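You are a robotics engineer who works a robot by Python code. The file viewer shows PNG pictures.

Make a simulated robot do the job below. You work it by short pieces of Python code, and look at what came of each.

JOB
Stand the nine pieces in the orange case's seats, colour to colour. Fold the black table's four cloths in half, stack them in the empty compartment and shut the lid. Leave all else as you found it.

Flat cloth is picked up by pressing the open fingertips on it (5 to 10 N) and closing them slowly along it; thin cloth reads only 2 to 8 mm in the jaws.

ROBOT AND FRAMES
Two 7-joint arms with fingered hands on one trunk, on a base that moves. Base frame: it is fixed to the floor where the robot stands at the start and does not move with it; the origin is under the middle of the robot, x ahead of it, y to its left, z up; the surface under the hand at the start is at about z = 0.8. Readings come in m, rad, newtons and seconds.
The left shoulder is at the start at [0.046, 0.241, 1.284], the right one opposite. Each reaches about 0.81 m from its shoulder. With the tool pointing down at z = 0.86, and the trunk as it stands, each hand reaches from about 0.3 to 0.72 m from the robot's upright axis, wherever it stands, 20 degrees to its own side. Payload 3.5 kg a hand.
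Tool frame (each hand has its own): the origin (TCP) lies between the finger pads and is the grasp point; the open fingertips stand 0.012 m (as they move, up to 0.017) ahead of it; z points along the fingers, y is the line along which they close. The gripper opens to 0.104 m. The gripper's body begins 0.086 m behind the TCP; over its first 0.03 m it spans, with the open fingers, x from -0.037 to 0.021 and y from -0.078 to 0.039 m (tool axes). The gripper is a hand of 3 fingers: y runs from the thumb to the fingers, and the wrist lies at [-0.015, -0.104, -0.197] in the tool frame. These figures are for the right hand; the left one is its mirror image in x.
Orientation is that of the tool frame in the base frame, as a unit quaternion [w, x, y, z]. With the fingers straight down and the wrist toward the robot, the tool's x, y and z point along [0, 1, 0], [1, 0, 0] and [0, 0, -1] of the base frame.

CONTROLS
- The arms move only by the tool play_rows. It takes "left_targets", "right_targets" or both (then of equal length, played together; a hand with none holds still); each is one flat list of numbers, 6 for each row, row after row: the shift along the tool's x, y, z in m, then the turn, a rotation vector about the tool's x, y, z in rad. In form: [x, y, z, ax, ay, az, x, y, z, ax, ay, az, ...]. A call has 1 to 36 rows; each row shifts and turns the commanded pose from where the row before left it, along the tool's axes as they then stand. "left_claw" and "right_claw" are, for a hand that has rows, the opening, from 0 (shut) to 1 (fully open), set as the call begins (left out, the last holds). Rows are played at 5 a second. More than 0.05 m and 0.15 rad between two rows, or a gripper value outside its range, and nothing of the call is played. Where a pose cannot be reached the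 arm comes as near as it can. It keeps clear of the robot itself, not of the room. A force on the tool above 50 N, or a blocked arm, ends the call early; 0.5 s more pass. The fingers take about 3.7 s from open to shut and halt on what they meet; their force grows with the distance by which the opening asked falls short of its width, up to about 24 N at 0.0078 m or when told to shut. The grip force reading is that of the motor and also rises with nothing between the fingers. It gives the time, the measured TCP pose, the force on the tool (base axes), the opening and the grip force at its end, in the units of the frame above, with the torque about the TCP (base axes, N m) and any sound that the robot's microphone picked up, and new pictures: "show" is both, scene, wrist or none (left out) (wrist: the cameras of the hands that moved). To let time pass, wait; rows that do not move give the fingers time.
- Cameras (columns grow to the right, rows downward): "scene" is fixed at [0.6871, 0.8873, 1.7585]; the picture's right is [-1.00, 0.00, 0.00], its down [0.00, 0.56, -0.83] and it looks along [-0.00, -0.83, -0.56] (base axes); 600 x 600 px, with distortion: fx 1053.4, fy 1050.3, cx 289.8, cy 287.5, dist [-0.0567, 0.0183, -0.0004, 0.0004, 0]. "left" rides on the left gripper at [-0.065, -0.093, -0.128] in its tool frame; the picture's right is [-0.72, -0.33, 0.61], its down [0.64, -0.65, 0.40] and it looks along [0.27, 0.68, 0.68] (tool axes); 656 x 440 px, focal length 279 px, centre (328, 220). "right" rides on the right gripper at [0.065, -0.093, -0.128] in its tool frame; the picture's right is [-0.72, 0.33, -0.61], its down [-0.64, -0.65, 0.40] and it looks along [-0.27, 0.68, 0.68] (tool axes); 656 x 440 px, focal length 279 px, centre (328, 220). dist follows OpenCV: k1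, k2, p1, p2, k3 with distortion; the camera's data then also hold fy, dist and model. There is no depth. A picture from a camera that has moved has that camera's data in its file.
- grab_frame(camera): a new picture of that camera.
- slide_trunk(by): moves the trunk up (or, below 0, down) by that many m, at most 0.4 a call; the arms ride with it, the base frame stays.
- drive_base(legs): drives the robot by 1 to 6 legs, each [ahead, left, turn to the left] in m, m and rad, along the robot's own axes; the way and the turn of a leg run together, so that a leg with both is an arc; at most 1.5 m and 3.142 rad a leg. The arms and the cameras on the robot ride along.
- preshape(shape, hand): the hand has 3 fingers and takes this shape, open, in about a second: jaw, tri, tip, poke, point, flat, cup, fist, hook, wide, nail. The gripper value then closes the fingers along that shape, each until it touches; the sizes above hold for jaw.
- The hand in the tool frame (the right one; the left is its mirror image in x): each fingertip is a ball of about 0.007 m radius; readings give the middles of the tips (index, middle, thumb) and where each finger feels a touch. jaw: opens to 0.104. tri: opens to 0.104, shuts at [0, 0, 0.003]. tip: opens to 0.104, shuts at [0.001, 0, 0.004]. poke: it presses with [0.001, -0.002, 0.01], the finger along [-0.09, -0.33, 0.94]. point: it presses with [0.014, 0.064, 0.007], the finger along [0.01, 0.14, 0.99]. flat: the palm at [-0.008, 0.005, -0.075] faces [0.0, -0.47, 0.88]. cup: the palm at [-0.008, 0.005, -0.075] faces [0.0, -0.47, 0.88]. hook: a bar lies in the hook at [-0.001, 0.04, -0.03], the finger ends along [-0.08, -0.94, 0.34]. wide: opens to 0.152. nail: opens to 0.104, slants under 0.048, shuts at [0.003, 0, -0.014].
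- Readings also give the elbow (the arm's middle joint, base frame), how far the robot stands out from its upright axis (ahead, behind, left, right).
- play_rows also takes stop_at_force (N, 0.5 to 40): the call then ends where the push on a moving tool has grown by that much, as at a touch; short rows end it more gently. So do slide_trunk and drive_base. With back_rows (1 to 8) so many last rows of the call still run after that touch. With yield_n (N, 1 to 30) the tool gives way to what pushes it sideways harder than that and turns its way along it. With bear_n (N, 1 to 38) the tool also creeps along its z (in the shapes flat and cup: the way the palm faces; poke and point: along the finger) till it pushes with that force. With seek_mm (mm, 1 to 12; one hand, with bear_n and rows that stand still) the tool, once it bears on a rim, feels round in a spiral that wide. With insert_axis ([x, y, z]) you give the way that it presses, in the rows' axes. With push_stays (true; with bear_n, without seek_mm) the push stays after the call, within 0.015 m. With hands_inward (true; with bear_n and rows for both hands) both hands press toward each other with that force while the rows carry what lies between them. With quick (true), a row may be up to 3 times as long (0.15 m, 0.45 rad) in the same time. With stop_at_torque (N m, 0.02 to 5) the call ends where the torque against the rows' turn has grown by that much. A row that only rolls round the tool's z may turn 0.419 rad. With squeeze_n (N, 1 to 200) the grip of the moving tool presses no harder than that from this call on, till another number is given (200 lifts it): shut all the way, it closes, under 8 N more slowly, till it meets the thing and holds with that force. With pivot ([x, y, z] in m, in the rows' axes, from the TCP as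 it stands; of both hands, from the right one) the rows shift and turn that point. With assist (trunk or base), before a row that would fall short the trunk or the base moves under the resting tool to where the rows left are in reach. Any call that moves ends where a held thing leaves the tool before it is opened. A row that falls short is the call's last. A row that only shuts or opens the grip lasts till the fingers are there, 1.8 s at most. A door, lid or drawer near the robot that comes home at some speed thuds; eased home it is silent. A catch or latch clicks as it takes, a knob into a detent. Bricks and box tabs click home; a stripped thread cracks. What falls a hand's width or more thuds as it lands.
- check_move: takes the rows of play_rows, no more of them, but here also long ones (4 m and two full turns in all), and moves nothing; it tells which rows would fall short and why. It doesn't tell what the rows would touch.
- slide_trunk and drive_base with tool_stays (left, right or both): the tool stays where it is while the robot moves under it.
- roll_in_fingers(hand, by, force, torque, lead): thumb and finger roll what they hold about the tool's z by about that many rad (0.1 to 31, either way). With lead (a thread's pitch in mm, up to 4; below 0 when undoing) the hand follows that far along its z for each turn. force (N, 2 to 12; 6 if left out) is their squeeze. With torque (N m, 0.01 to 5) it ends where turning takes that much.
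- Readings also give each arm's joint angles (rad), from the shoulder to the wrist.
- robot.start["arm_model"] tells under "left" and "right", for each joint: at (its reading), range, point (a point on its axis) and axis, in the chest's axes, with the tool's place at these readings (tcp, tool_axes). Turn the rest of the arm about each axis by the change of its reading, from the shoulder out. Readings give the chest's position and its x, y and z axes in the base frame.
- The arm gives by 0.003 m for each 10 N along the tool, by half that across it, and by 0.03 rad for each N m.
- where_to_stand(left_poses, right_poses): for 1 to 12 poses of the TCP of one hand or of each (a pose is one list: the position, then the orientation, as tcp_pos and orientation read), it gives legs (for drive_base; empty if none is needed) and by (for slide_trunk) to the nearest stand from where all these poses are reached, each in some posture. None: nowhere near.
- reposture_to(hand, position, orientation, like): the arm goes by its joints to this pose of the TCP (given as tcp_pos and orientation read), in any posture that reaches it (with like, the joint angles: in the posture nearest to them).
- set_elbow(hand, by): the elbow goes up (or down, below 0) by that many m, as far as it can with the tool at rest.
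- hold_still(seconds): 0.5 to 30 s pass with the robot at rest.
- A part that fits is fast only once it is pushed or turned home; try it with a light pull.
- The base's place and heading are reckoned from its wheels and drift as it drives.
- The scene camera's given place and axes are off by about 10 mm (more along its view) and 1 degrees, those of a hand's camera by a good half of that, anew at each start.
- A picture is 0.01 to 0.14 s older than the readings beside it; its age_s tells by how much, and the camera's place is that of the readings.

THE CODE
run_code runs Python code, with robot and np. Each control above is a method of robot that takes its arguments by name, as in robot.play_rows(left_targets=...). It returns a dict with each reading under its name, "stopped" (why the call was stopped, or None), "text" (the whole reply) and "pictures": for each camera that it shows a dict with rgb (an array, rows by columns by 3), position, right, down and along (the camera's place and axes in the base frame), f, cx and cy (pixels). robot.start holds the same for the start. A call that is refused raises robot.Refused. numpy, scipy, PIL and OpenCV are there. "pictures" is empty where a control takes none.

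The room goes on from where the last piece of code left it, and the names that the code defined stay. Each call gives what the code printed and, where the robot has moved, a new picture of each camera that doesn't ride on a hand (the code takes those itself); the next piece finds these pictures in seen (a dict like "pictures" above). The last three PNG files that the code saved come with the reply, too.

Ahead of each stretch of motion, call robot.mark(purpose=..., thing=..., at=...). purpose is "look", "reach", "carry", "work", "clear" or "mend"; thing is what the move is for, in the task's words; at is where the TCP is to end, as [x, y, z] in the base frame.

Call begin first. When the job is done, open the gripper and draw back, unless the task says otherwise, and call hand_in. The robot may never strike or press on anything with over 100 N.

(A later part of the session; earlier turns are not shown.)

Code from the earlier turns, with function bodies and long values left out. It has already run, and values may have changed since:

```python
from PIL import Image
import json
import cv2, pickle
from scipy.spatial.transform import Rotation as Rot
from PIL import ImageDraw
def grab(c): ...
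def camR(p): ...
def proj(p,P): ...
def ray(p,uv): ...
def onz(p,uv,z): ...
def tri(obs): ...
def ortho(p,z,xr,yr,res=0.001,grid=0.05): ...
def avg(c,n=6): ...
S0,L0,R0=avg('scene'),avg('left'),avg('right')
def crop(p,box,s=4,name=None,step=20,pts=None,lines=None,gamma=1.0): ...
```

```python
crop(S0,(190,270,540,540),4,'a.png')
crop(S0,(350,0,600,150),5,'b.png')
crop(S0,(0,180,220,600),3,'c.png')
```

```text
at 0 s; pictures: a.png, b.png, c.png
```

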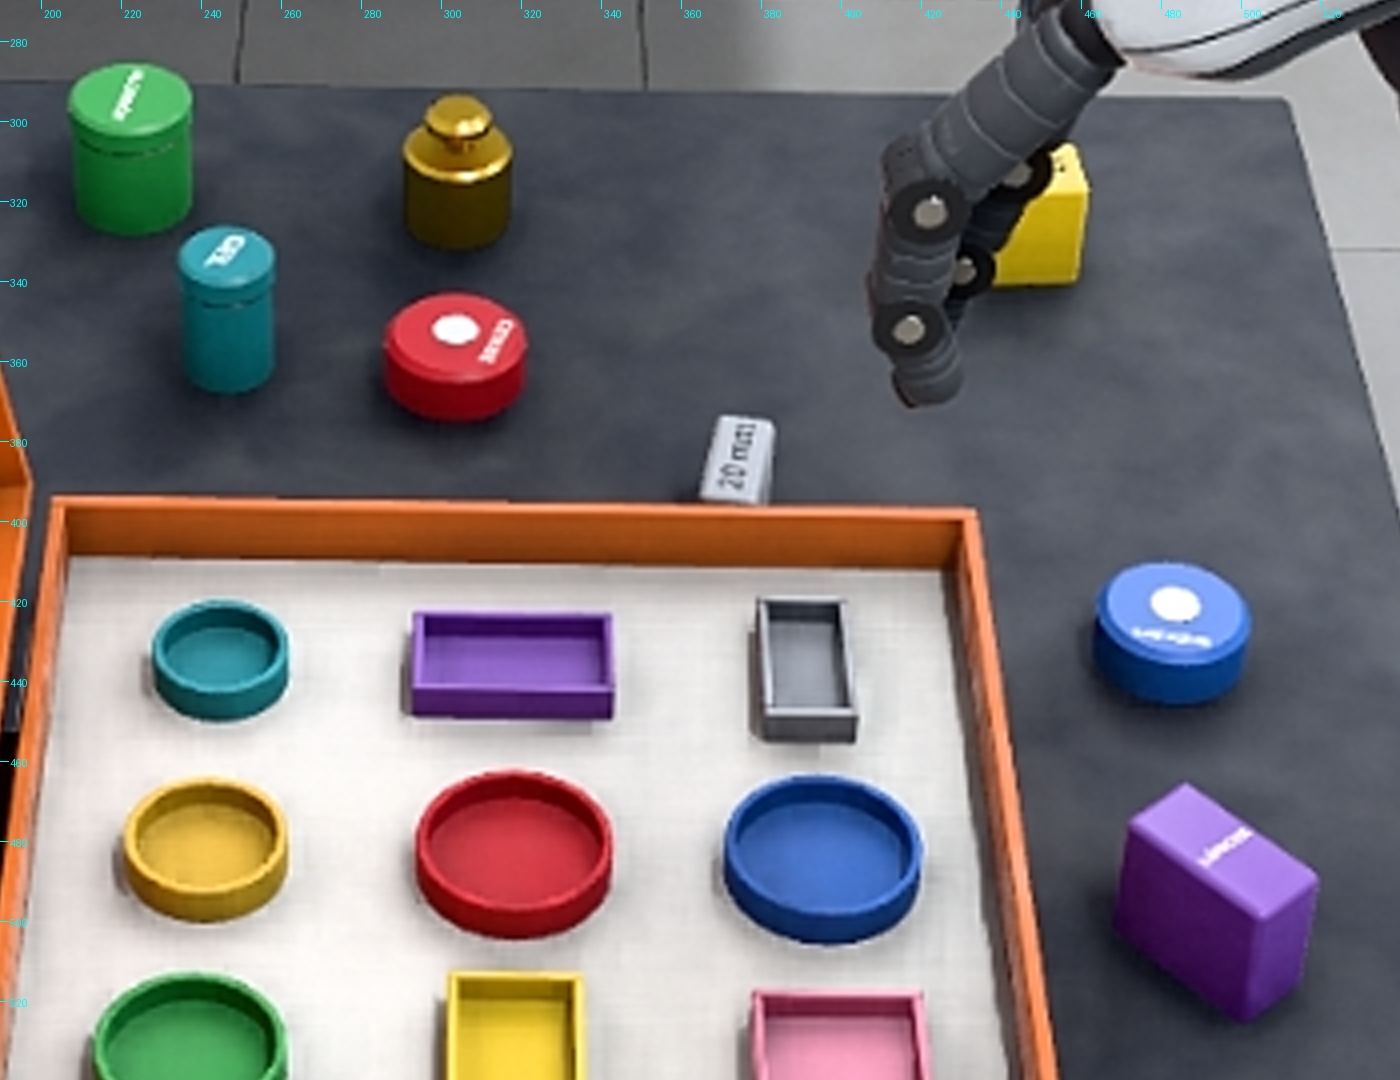

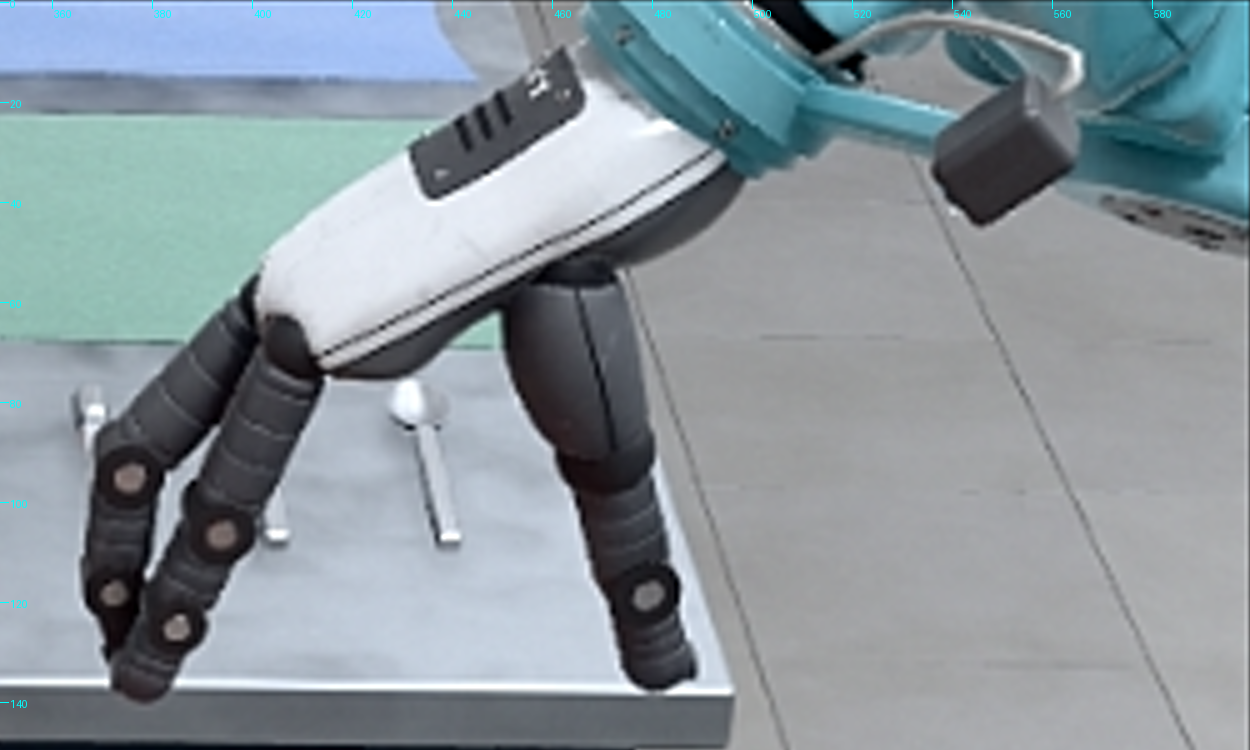

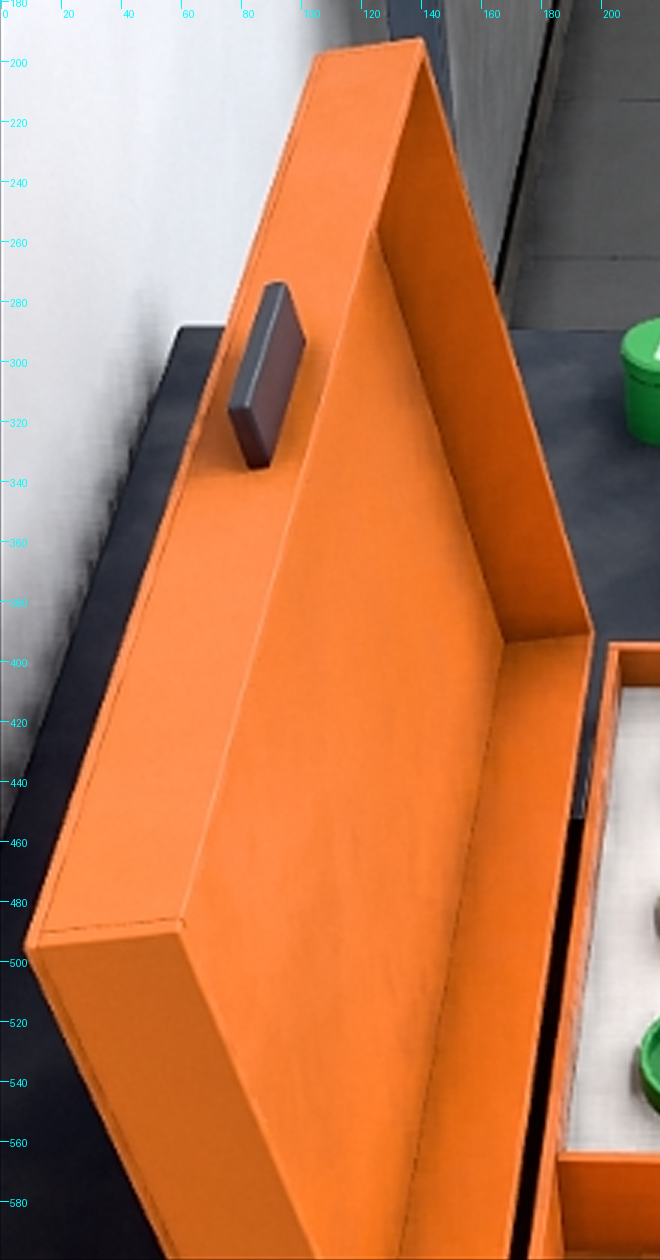

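```python
from scipy.optimize import least_squares
def cv_(org,s,X,Y): return np.array([org[0]+(X+0.5)/s-0.5, org[1]+(Y+0.5)/s-0.5])
def q2R(q): q=np.asarray(q,float); return Rot.from_quat([q[1],q[2],q[3],q[0]]).as_matrix()
def R2q(R): q=Rot.from_matrix(R).as_quat(); return [q[3],q[0],q[1],q[2]]
s_=lambda X,Y:cv_((170,380),4,X,Y); l_=lambda X,Y:cv_((350,70),4,X,Y); r_=lambda X,Y:cv_((0,80),4,X,Y)
s2=lambda X,Y:cv_((190,270),4,X,Y); s3=lambda X,Y:cv_((0,180),3,X,Y); f2=lambda X,Y:cv_((0,0),2,X,Y); s4=lambda X,Y:cv_((350,0),5,X,Y)
OB={
'pu+-':dict(S=s_(494,172),L=l_(1003,254),R=r_(767,612)),'pu--':dict(S=s_(692,174),L=l_(1167,337),R=r_(660,720)),
'pu-+':dict(S=s_(695,250),L=l_(1063,408),R=r_(584,666)),'pu++':dict(S=s_(491,249),L=l_(914,320),R=r_(697,562)),
'gr+-':dict(S=s_(837,158),R=r_(595,822)),'gr--':dict(S=s_(926,159),R=r_(531,888)),'gr-+':dict(S=s_(938,274),R=r_(396,802)),'gr++':dict(S=s_(843,273),R=r_(465,738)),
'ye+-':dict(S=s_(529,532),L=l_(664,526),R=r_(419,390)),'ye--':dict(S=s_(662,534),L=l_(737,582),R=r_(331,450)),'ye-+':dict(S=s_(666,688),L=l_(609,671),R=r_(179,340)),'ye++':dict(S=s_(527,687),L=l_(547,607),R=r_(280,286)),
'pi+-':dict(S=s_(832,550),L=l_(825,677),R=r_(186,519)),'pi--':dict(S=s_(1003,552),L=l_(945,776),R=r_(32,617)),'pi-+':dict(S=s_(1015,679),L=l_(813,855)),'pi++':dict(S=s_(838,678),L=l_(710,751),R=r_(44,422)),
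'teal':dict(S=s_(301,205),L=l_(829,220),R=r_(816,503)),'gold':dict(S=s_(286,397),L=l_(655,351),R=r_(666,385)),'green':dict(S=s_(270,605),L=l_(497,469),R=r_(502,255)),
'red':dict(S=s_(594,401),L=l_(827,471),R=r_(498,509)),'blue':dict(S=s_(903,406),L=l_(1054,628),R=r_(276,674)),
'case+-':dict(S=s_(132,57),L=l_(846,48),R=r_(994,502)),'case--':dict(S=s_(1056,69),R=r_(522,1048)),
'case++':dict(L=l_(52,680),R=f2(47,35)),
'bluedot':dict(S=s2(1175,604),R=r_(319,1256)),'reddot':dict(S=s2(456,329),R=r_(1041,876)),
'tealtop':dict(S=s2(227,256),R=r_(1151,745)),'greentop':dict(S=s2(131,100),R=r_(1308,795)),
'lidtop-':dict(S=s3(422,38),R=f2(711,177)),'lidtop+':dict(S=s3(180,931),L=f2(514,297)),
'lidbot-':dict(S=s3(594,630),R=r_(1003,492),L=l_(834,40)),
'tab+-':dict(S=s3(180,326),R=f2(727,461)),
}
def tips(r,h):
    return np.array(r[h+'_tcp_pos'])+np.array(r[h+'_fingertips'])@q2R(r[h+'_orientation']).T
print(proj(S0,tips(robot.start,'left')),proj(S0,tips(robot.start,'right')))
print(proj(L0,tips(robot.start,'left'))*2,proj(R0,tips(robot.start,'right'))*2)
def adj(p,c):
    # c: rotvec and shift in camera axes
    R=camR(p); q=dict(p); q['position']=np.asarray(p['position'])+R.T@c[3:6]
    R2=Rot.from_rotvec(c[:3]).as_matrix().T@R
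    q['right'],q['down'],q['along']=R2; return q
cams={'S':S0,'L':L0,'R':R0}
names=list(OB); X0=np.array([tri([(cams[k],v) for k,v in OB[n].items()])[0] for n in names])
known=[(tips(robot.start,'right')[2],s4(655,662)),(tips(robot.start,'right')[1],s4(140,675)),(tips(robot.start,'left')[2],f2(1134,703)),(tips(robot.start,'left')[1],s2(927,380))]
sig={'S':np.array([.012]*3+[.008,.008,.015]),'L':np.array([.007]*3+[.004]*3),'R':np.array([.007]*3+[.004]*3)}
def res(x):
    C={k:adj(cams[k],x[6*i:6*i+6]) for i,k in enumerate('SLR')}; X=x[18:].reshape(-1,3); out=[]
    for n,P in zip(names,X):
        for k,v in OB[n].items(): out+=list((proj(C[k],P)[0]-v)/0.4)
    for i,k in enumerate('SLR'): out+=list(x[6*i:6*i+6]/sig[k])
    zs=X[:21,2]; out+=list((zs-zs.mean())/0.0003)
    for P,v in known: out+=list((proj(C['S'],P)[0]-v)/2.0)
    return np.array(out)
sol=least_squares(res,np.r_[np.zeros(18),X0.ravel()],loss='soft_l1')
x=sol.x; np.set_printoptions(precision=4,suppress=True,linewidth=160)
print(x[:18].reshape(3,6)); C={k:adj(cams[k],x[6*i:6*i+6]) for i,k in enumerate('SLR')}
PT=dict(zip(names,x[18:].reshape(-1,3)))
for n in names: print(n,PT[n],[round(float(np.linalg.norm(proj(C[k],PT[n])[0]-v)),2) for k,v in OB[n].items()])
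for P,v in known: print(proj(C['S'],P)[0]-v)
```

```text
[[417.18134593 364.09190027]
 [418.8265328  378.53924148]
 [563.11542312 366.89557632]] [[375.38393433 149.3676333 ]
 [373.48732884 143.90655087]
 [476.24084816 146.05056747]]
[[625.16401843 421.37505411]
 [596.99320923 450.9302027 ]
 [751.14929752 759.13610907]] [[685.82609307 419.89285966]
 [715.30079049 448.62177628]
 [561.58301045 753.92591545]]
[[-0.0191 -0.0038  0.003  -0.0012 -0.0065 -0.0098]
 [-0.0046 -0.0068 -0.008   0.0001  0.0063 -0.0008]
 [-0.0189  0.0079  0.0041  0.002  -0.0018  0.0044]]
pu+- [ 0.6873 -0.1243  0.8382] [0.2, 0.48, 0.37]
pu-- [ 0.6231 -0.122   0.8382] [0.25, 0.56, 0.78]
pu-+ [ 0.6237 -0.0856  0.8382] [0.78, 0.83, 0.58]
pu++ [ 0.6877 -0.0878  0.8381] [0.54, 0.37, 0.16]
gr+- [ 0.5759 -0.13    0.8382] [0.37, 0.34]
gr-- [ 0.5463 -0.129   0.8382] [0.16, 0.14]
gr-+ [ 0.5475 -0.0755  0.8382] [0.14, 0.13]
gr++ [ 0.5772 -0.0757  0.8382] [0.22, 0.16]
ye+- [0.6775 0.0334 0.8382] [0.38, 0.41, 0.05]
ye-- [0.6384 0.0335 0.8381] [0.17, 0.43, 0.67]
ye-+ [0.6393 0.0923 0.8381] [0.05, 0.46, 0.23]
ye++ [0.6787 0.0918 0.8382] [0.0, 0.33, 0.39]
pi+- [0.5893 0.0402 0.8381] [0.5, 0.46, 0.34]
pi-- [0.54   0.0408 0.838 ] [1.33, 0.41, 0.64]
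pi-+ [0.5402 0.0903 0.8383] [0.32, 0.25]
pi++ [0.5903 0.0889 0.8382] [0.08, 0.46, 0.54]
teal [ 0.7492 -0.1077  0.8382] [0.46, 0.06, 1.24]
gold [ 0.7504 -0.023   0.8381] [0.64, 0.21, 0.65]
green [0.752  0.0609 0.8381] [0.72, 0.25, 0.54]
red [ 0.6562 -0.0207  0.8382] [0.78, 0.41, 0.45]
blue [ 0.5625 -0.0184  0.8382] [0.54, 0.94, 0.36]
case+- [ 0.8075 -0.1704  0.8483] [0.31, 1.19, 0.09]
case-- [ 0.5014 -0.1625  0.8478] [0.2, 0.15]
case++ [0.8238 0.3108 0.8387] [0.73, 0.38]
bluedot [ 0.432  -0.1567  0.81  ] [0.02, 0.01]
reddot [ 0.6716 -0.306   0.8104] [0.16, 0.22]
tealtop [ 0.7544 -0.3155  0.8372] [0.19, 0.31]
greentop [ 0.7946 -0.4183  0.8336] [0.23, 0.48]
lidtop- [ 0.8627 -0.1641  1.1615] [0.49, 2.57]
lidtop+ [0.8742 0.3015 1.1562] [0.17, 0.58]
lidbot- [ 0.8134 -0.1705  0.8542] [0.6, 0.58, 0.24]
tab+- [ 1.0662 -0.506   0.7845] [0.03, 0.07]
[-0.7082 -0.3235]
[ 0.0238 -4.784 ]
[-1.1939  1.7232]
[1.5466 0.2435]
at 0 s; pictures: none, as the robot has not moved
```

```python
def Rdown(yaw,tilt=0.0,roll=0.0):
    # yaw: direction of tool y (thumb->fingers) in the base; tilt>0 leans the tool z toward tool y
    R=np.array([[0,1,0],[1,0,0],[0,0,-1.]])
    return Rot.from_euler('z',yaw).as_matrix()@R@Rot.from_euler('x',-tilt).as_matrix()@Rot.from_euler('y',roll).as_matrix()
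def pose(p,R): return [float(v) for v in list(p)+list(R2q(R))]
d=np.radians
def wts(l=None,r=None):
    kw={}
    if l: kw['left_poses']=l
    if r: kw['right_poses']=r
    try:
        o=robot.where_to_stand(**kw); return o['text']
    except robot.Refused as e: return 'REF '+str(e)
print(wts(r=[pose([0.795,-0.418,0.82],Rdown(0))]))
print(wts(r=[pose([0.752,0.06,0.86],Rdown(d(20)))]))
print(wts(r=[pose([0.795,-0.418,0.82],Rdown(d(-15))),pose([0.752,0.06,0.86],Rdown(d(20))),pose([0.43,-0.157,0.8],Rdown(0)),pose([0.45,-0.38,0.8],Rdown(0))]))
print(wts(r=[pose([0.85,0.40,0.8],Rdown(0))],l=[pose([0.85,0.60,0.8],Rdown(0))]))
print(wts(r=[pose([0.74,0.50,0.8],Rdown(d(90)))],l=[pose([0.94,0.50,0.8],Rdown(d(-90)))]))
print(wts(r=[pose([0.56,0.26,0.81],Rdown(d(90)))],l=[pose([0.76,0.26,0.81],Rdown(d(-90)))]))
print(wts(r=[pose([0.76,0.26,0.81],Rdown(d(90)))],l=[pose([0.56,0.26,0.81],Rdown(d(-90)))]))
print(wts(r=[pose([0.76,0.26,0.81],Rdown(d(45)))],l=[pose([0.56,0.26,0.81],Rdown(d(-90)))]))
```

```text
legs: [[0.15, -0.075, 0.0]]
by: -0.2
legs: [[0.15, 0.15, 0.0]]
by: -0.1
legs: [[0.225, 0.0, 0.0], [0.0, 0.0, 0.262]]
by: 0.0
legs: [[0.225, 0.45, 0.0]]
by: -0.1
legs: None
by: None
legs: [[0.225, 0.15, 0.0], [0.0, 0.0, -0.262]]
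by: -0.1
legs: [[0.15, 0.15, 0.0], [0.0, 0.0, 0.524]]
by: -0.2
legs: [[0.15, 0.15, 0.0], [0.0, 0.0, 0.262]]
by: -0.2
at 0 s; pictures: scene
```

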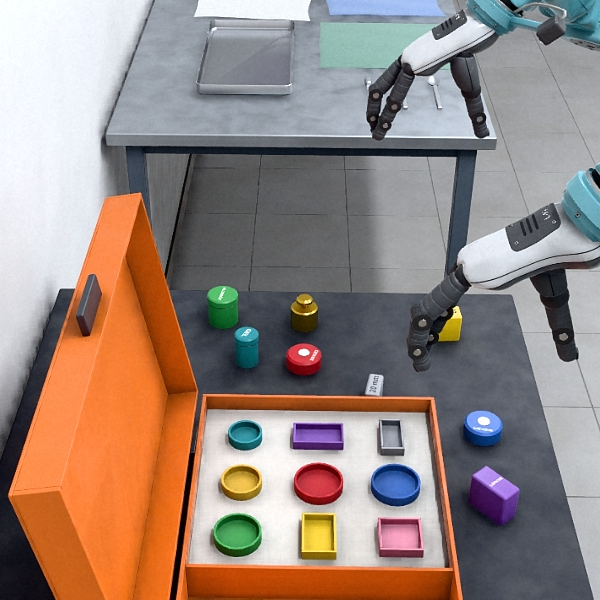

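```python
for xx in [0.8,0.85,0.88,0.91,0.94,0.97,1.0]:
    print(xx,repr(wts(l=[pose([xx,0.55,0.80],Rdown(0))])))
for xx in [0.85,0.9,0.94,0.98,1.0]:
    print(xx,'hi',repr(wts(l=[pose([xx,0.55,1.2],Rdown(0))])))
print(wts(r=[pose([0.85,0.68,0.8],Rdown(0))],l=[pose([0.85,0.89,0.8],Rdown(0))]))
# free space behind for comparison
print(wts(r=[pose([-1.5,0.0,0.8],Rdown(0))]))
def rows_to(p0,R0_,p1,R1,n=1):
    out=[];R=R0_;p=np.array(p0,float)
    rv=Rot.from_matrix(R0_.T@R1).as_rotvec()/n
    for i in range(n):
        dp=(np.array(p1)-np.array(p0))/n
        out+=list(R.T@dp)+list(rv); R=R@Rot.from_rotvec(rv).as_matrix()
    return [float(v) for v in out]
st=robot.start
print(robot.check_move(right_targets=rows_to(st['right_tcp_pos'],q2R(st['right_orientation']),[0.795,-0.418,0.82],Rdown(0),4))['text'])
print(robot.check_move(right_targets=rows_to(st['right_tcp_pos'],q2R(st['right_orientation']),[0.43,-0.157,0.80],Rdown(0),4))['text'])
```

```text
0.8 'legs: [[0.225, 0.225, 0.0]]\nby: -0.1'
0.85 'legs: [[0.225, 0.225, 0.0], [0.0, 0.0, -0.262]]\nby: -0.1'
0.88 'legs: [[0.225, 0.3, 0.0], [0.0, 0.0, -0.262]]\nby: -0.1'
0.91 'legs: [[0.225, 0.225, 0.0], [0.0, 0.0, -0.524]]\nby: -0.1'
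0.94 'legs: [[0.225, 0.375, 0.0], [0.0, 0.0, -0.524]]\nby: -0.1'
0.97 'legs: [[0.225, 0.375, 0.0], [0.0, 0.0, -1.047]]\nby: -0.1'
1.0 'legs: [[0.225, 0.45, 0.0], [0.0, 0.0, -1.047]]\nby: -0.1'
0.85 hi 'legs: [[0.225, 0.225, 0.0], [0.0, 0.0, -0.262]]\nby: 0.0'
0.9 hi 'legs: [[0.225, 0.225, 0.0], [0.0, 0.0, -0.524]]\nby: 0.0'
0.94 hi 'legs: [[0.225, 0.3, 0.0], [0.0, 0.0, -0.524]]\nby: 0.0'
0.98 hi 'legs: [[0.225, 0.3, 0.0], [0.0, 0.0, -1.047]]\nby: 0.1'
1.0 hi 'legs: [[0.225, 0.375, 0.0], [0.0, 0.0, -1.047]]\nby: 0.0'
legs: [[0.225, 0.75, 0.0]]
by: -0.1
legs: [[-1.2, 0.15, 0.0], [0.0, 0.0, -0.262]]
by: -0.1
right hand would fall short: row 3, 4 (row 3: the arm is stretched; short by 0.044 m and 0.0 rad; the last pose is in reach with the trunk moved by -0.3 m; with assist the robot looks for a place from which the rows are in reach)
right fingertips at the last pose, as now bent (base frame): [[0.853, -0.411, 0.817], [0.854, -0.428, 0.816], [0.736, -0.417, 0.818]]
every row is in reach
right fingertips at the last pose, as now bent (base frame): [[0.488, -0.151, 0.797], [0.489, -0.168, 0.796], [0.371, -0.157, 0.798]]
at 0 s; pictures: scene
```

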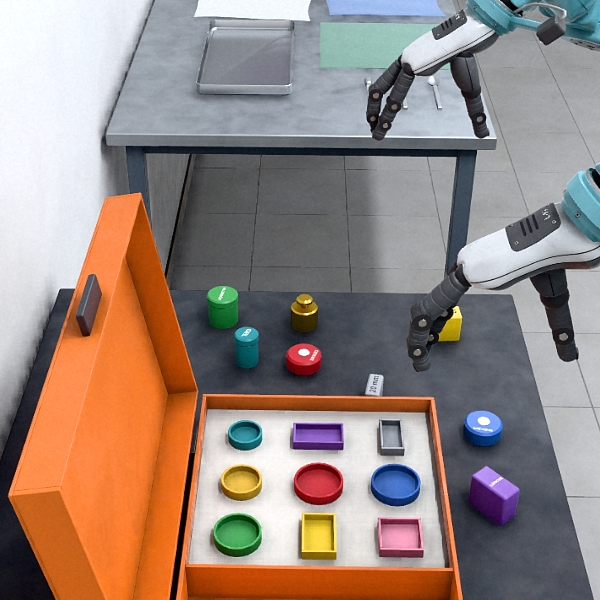

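```python
VIEWS=[]  # (camera, picture, state, stand)
ST=robot.start
VIEWS+= [('scene',S0,ST,0),('left',L0,ST,0),('right',R0,ST,0)]
def brief(r,hs=('left','right')):
    s=f"t={r['t']} stopped={r['stopped']}"
    for h in hs:
        s+=f"\n {h}: p={np.array(r[h+'_tcp_pos'])} F={r[h+'_force']} w={r[h+'_grip_width']} g={r[h+'_gripper_force']} elbow={r[h+'_elbow']} q={r[h+'_joint angles']}"
    print(s)
robot.mark(purpose='reach',thing='the pieces',at=[0.529,-0.206,1.017])
ST=robot.slide_trunk(by=-0.2)
print(ST['text'])
S1,L1,R1=avg('scene'),avg('left'),avg('right')
VIEWS+= [('scene',S1,ST,0),('left',L1,ST,0),('right',R1,ST,0)]
crop(L1,(0,0,656,440),2,'a.png',50);crop(R1,(0,0,656,440),2,'b.png',50);crop(S1,(0,0,600,600),2,'c.png',50)
```

```text
t: 3.0
left_tcp_pos: [0.5232, 0.2187, 1.0299]
left_orientation: [0.001, 0.706, 0.708, 0.001]
left_force: [0.6, 0.5, 0.1]
left_wrist_torque: [-0.05, 0.11, -0.05]
left_grip_width: 0.1037
left_gripper_force: 0.0
left_shape: jaw
left_fingertips: [[-0.006, 0.0584, 0.0021], [0.0107, 0.0587, 0.0037], [0.0, -0.0596, 0.0012]]
left_joint angles: [1.545, 0.719, -0.665, 2.079, 1.049, -2.011, 0.932]
left_elbow: [0.343, 0.426, 1.038]
right_tcp_pos: [0.5281, -0.2058, 1.0184]
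right_orientation: [0.0, 0.707, 0.707, 0.001]
right_force: [0.2, 0.4, 0.3]
right_wrist_torque: [-0.05, 0.06, -0.02]
right_grip_width: 0.1037
right_gripper_force: 0.2
right_shape: jaw
right_fingertips: [[0.0061, 0.0577, 0.0029], [-0.0108, 0.0587, 0.0043], [-0.0005, -0.059, 0.0017]]
right_joint angles: [1.511, 0.675, -0.674, 2.077, 0.997, -2.011, 0.939]
right_elbow: [0.349, -0.415, 1.0279]
trunk travel left (down, up): [-0.179, 0.575]
robot x, y, heading: [-0.0008, -0.0009, 0.0]
stands out: [0.6, 0.24, 0.5, 0.49]
chest position: [0.0876, -0.0, 1.0854]
chest axes: [[0.9698, 0.0, -0.2438], [0.0, 1.0, 0.0], [0.2438, 0.0, 0.9698]]
at 3 s; pictures: scene, a.png, b.png, c.png
```

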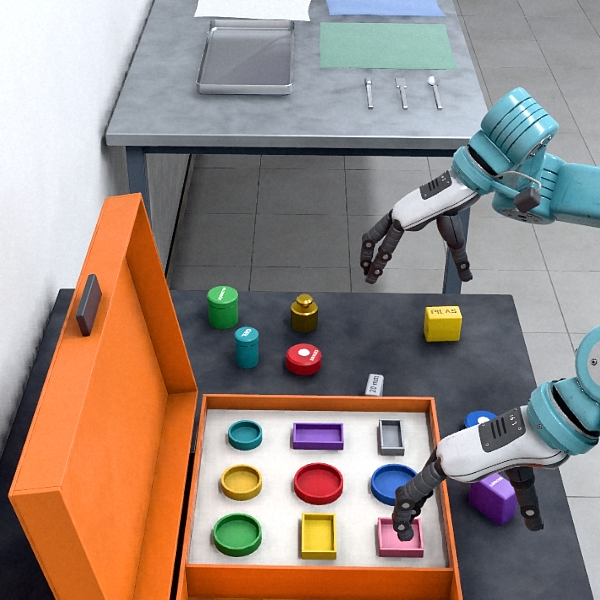

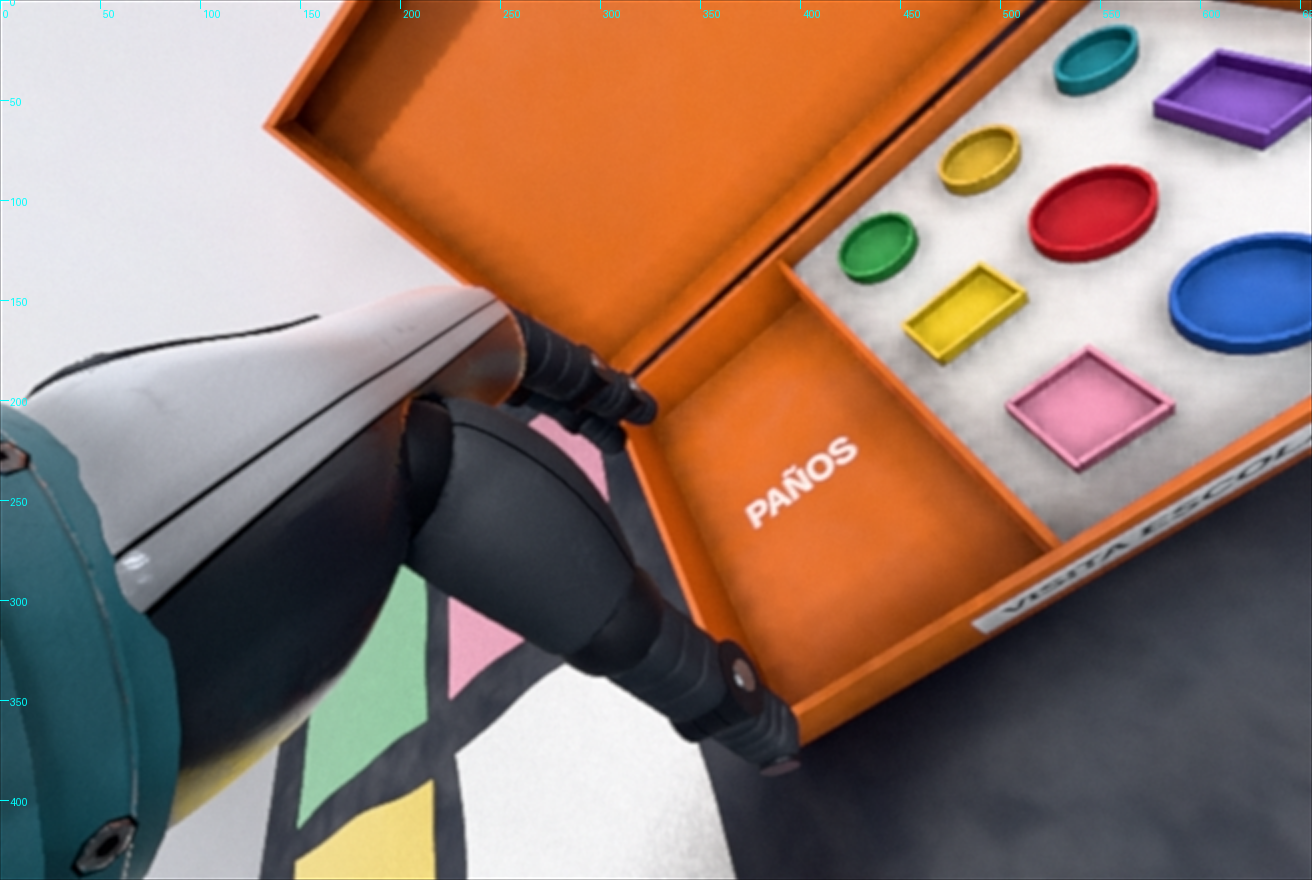

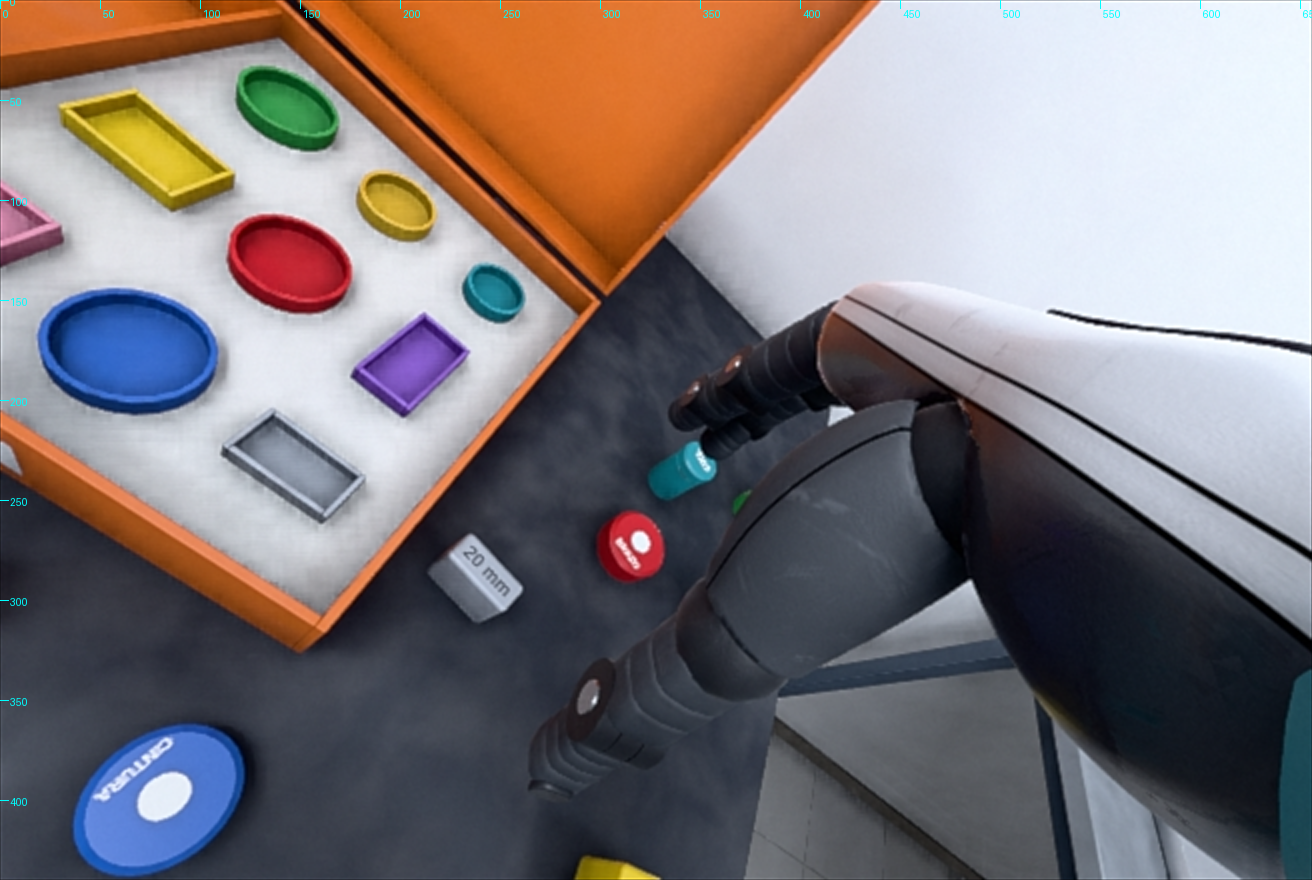

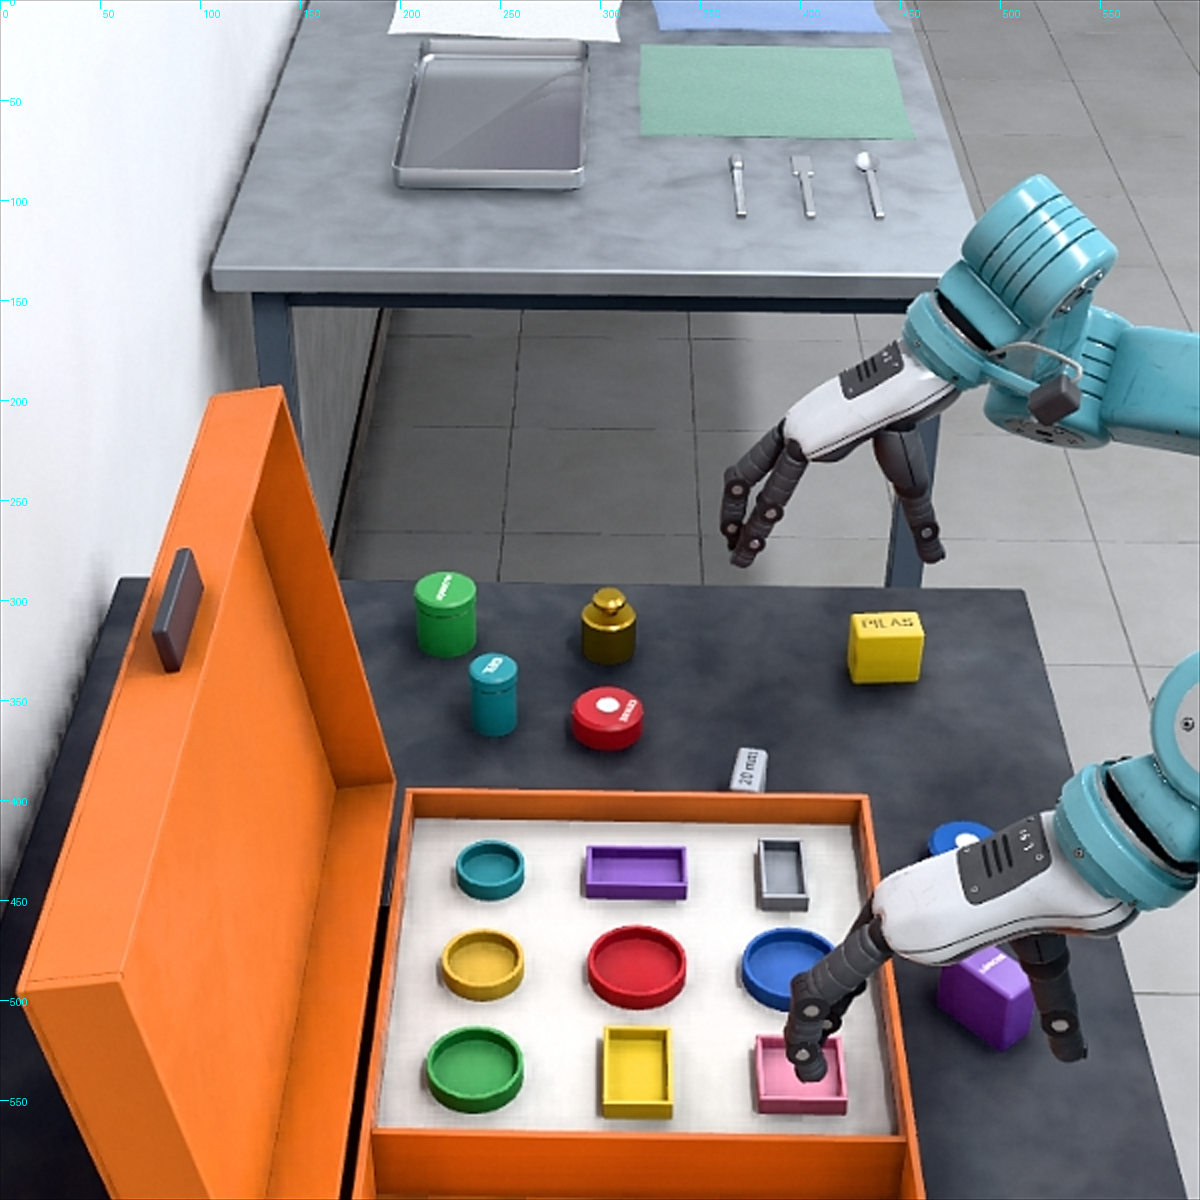

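```python
from scipy.ndimage import map_coordinates, gaussian_filter1d
TH=np.linspace(0,2*np.pi,48,endpoint=False)
def verts(o):
    # o: dict kind,x,y,z,h, r | a,b,yaw ; e = edge rounding
    e=o.get('e',0.0); L=[]
    prof=[(0,0),(0,o['h'])] if e==0 else [(e*(1-np.sin(t)),e*(1-np.cos(t))) for t in (0,.52,1.05,1.571)]+[(e*(1-np.sin(t)),o['h']-e*(1-np.cos(t))) for t in (0,.52,1.05,1.571)]
    for ins,dz in prof:
        if o['kind']=='cyl': xy=np.c_[np.cos(TH),np.sin(TH)]*(o['r']-ins)
        else:
            if e==0: xy=np.array([[1,1],[1,-1],[-1,-1],[-1,1]])*[o['a']/2,o['b']/2]
            else:
                xy=np.array([[sx*(o['a']/2-e+(e-ins)*np.cos(t)),sy*(o['b']/2-e+(e-ins)*np.sin(t))] for sx in(1,-1) for sy in (1,-1) for t in (0,.52,1.05,1.571)])
            c,s=np.cos(o['yaw']),np.sin(o['yaw']); xy=xy@np.array([[c,s],[-s,c]])
        L.append(np.c_[xy+[o['x'],o['y']],np.full(len(xy),o['z']+dz)])
    V=np.vstack(L)
    if 'T' in o: V=V@o['T'][0].T+o['T'][1]
    return V
def hull(p,o):
    uv=proj(p,verts(o))
    if uv.min()<-5000: return None
    i=cv2.convexHull(uv.astype(np.float32),returnPoints=False).ravel(); H=uv[i]
    E=np.roll(H,-1,0)-H; l=np.linalg.norm(E,axis=1); k=l>1e-6; H,E,l=H[k],E[k],l[k]
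    N=np.c_[E[:,1],-E[:,0]]/l[:,None]
    if (N[0]@(H[0]-H.mean(0)))<0: N=-N
    return H,E,l,N
def sdist(p,o,pts):
    hh=hull(p,o)
    if hh is None: return np.zeros(len(pts))
    H,E,l,N=hh
    return (pts@N.T-(N*H).sum(1)).max(1)
def edges(p,o,w=3.0,step=2.0,mask=None,minc=25):
    hh=hull(p,o)
    if hh is None: return np.zeros((0,2))
    H,E,l,N=hh; cs=np.r_[0,np.cumsum(l)]
    step=max(step,cs[-1]/90)
    t=np.arange(0,cs[-1],step); i=np.searchsorted(cs,t,side='right')-1
    P=H[i]+E[i]*((t-cs[i])/l[i])[:,None]; n=N[i]
    hgt,wid=p['rgb'].shape[:2]
    ok=(P[:,0]>w+4)&(P[:,0]<wid-w-5)&(P[:,1]>w+4)&(P[:,1]<hgt-w-5); P,n=P[ok],n[ok]
    if mask is not None and len(P):
        ok=~mask[P[:,1].round().astype(int),P[:,0].round().astype(int)]; P,n=P[ok],n[ok]
    if len(P)==0: return np.zeros((0,2))
    s=np.arange(-w-2.5,w+2.51,0.25); Q=P[:,None,:]+s[None,:,None]*n[:,None,:]
    img=p['rgb'].astype(float)
    pr=np.stack([map_coordinates(img[...,c],[Q[...,1],Q[...,0]],order=1) for c in range(3)],-1)
    if o.get('col')=='lum': f=pr.mean(-1)*o.get('sgn',1)
    else:
        cv=np.array(o['col'],float); cv-=cv.mean(); cv/=np.linalg.norm(cv); f=pr@cv
        f=f+o.get('lw',0)*pr.mean(-1)
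    g=-gaussian_filter1d(f,2.5,axis=1,order=1)*4
    g[:,np.abs(s)>w]=-1e3
    j=g.argmax(1); out=[]
    for k in range(len(P)):
        if abs(s[j[k]])>=w-0.2 or g[k,j[k]]<minc/5: continue
        a,b,c=g[k,j[k]-1:j[k]+2]; ds=0.25*0.5*(a-c)/(a-2*b+c-1e-9)
        out.append(P[k]+(s[j[k]]+ds)*n[k])
    return np.array(out).reshape(-1,2)
COL=dict(teal=(20,140,150),gold=(220,180,50),green=(40,160,60),red=(200,30,50),blue=(40,90,200),purple=(130,70,190),yellow=(230,200,30),pink=(230,130,170),grey='lum')
yw=-0.025
SEAT={}
for n,(xx,yy,rr) in dict(teal=(.7492,-.1077,.021),gold=(.7504,-.023,.025),green=(.752,.0609,.028),red=(.6562,-.0207,.030),blue=(.5625,-.0184,.030)).items():
    SEAT[n]=dict(kind='cyl',x=xx,y=yy,r=rr,z=.827,h=.011,col=COL[n],lw=-0.3)
for n,(xx,yy,a,b) in dict(purple=(.6554,-.105,.064,.0365),grey=(.5617,-.1025,.0297,.054),yellow=(.6585,.0628,.039,.0586),pink=(.565,.065,.0497,.049)).items():
    SEAT[n]=dict(kind='box',x=xx,y=yy,a=a,b=b,yaw=yw,z=.827,h=.011,col=COL[n],lw=-0.3,sgn=-1)
CC={'scene':x[0:6].copy(),'left':x[6:12].copy(),'right':x[12:18].copy()}
def show(p,objs,box,s,name,pts=None,gamma=1.0):
    L=[]
    for o in objs:
        hh=hull(p,o)
        if hh is not None: L.append(np.vstack([hh[0],hh[0][:1]]))
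    return crop(p,box,s,name,50,pts=pts,lines=L,gamma=gamma)
show(adj(L1,CC['left']),SEAT.values(),(350,0,656,260),4,'a.png');show(adj(R1,CC['right']),SEAT.values(),(0,0,330,300),4,'b.png');show(adj(S0,CC['scene']),SEAT.values(),(170,380,470,600),4,'c.png')
```

```text
at 3 s; pictures: a.png, b.png, c.png
```

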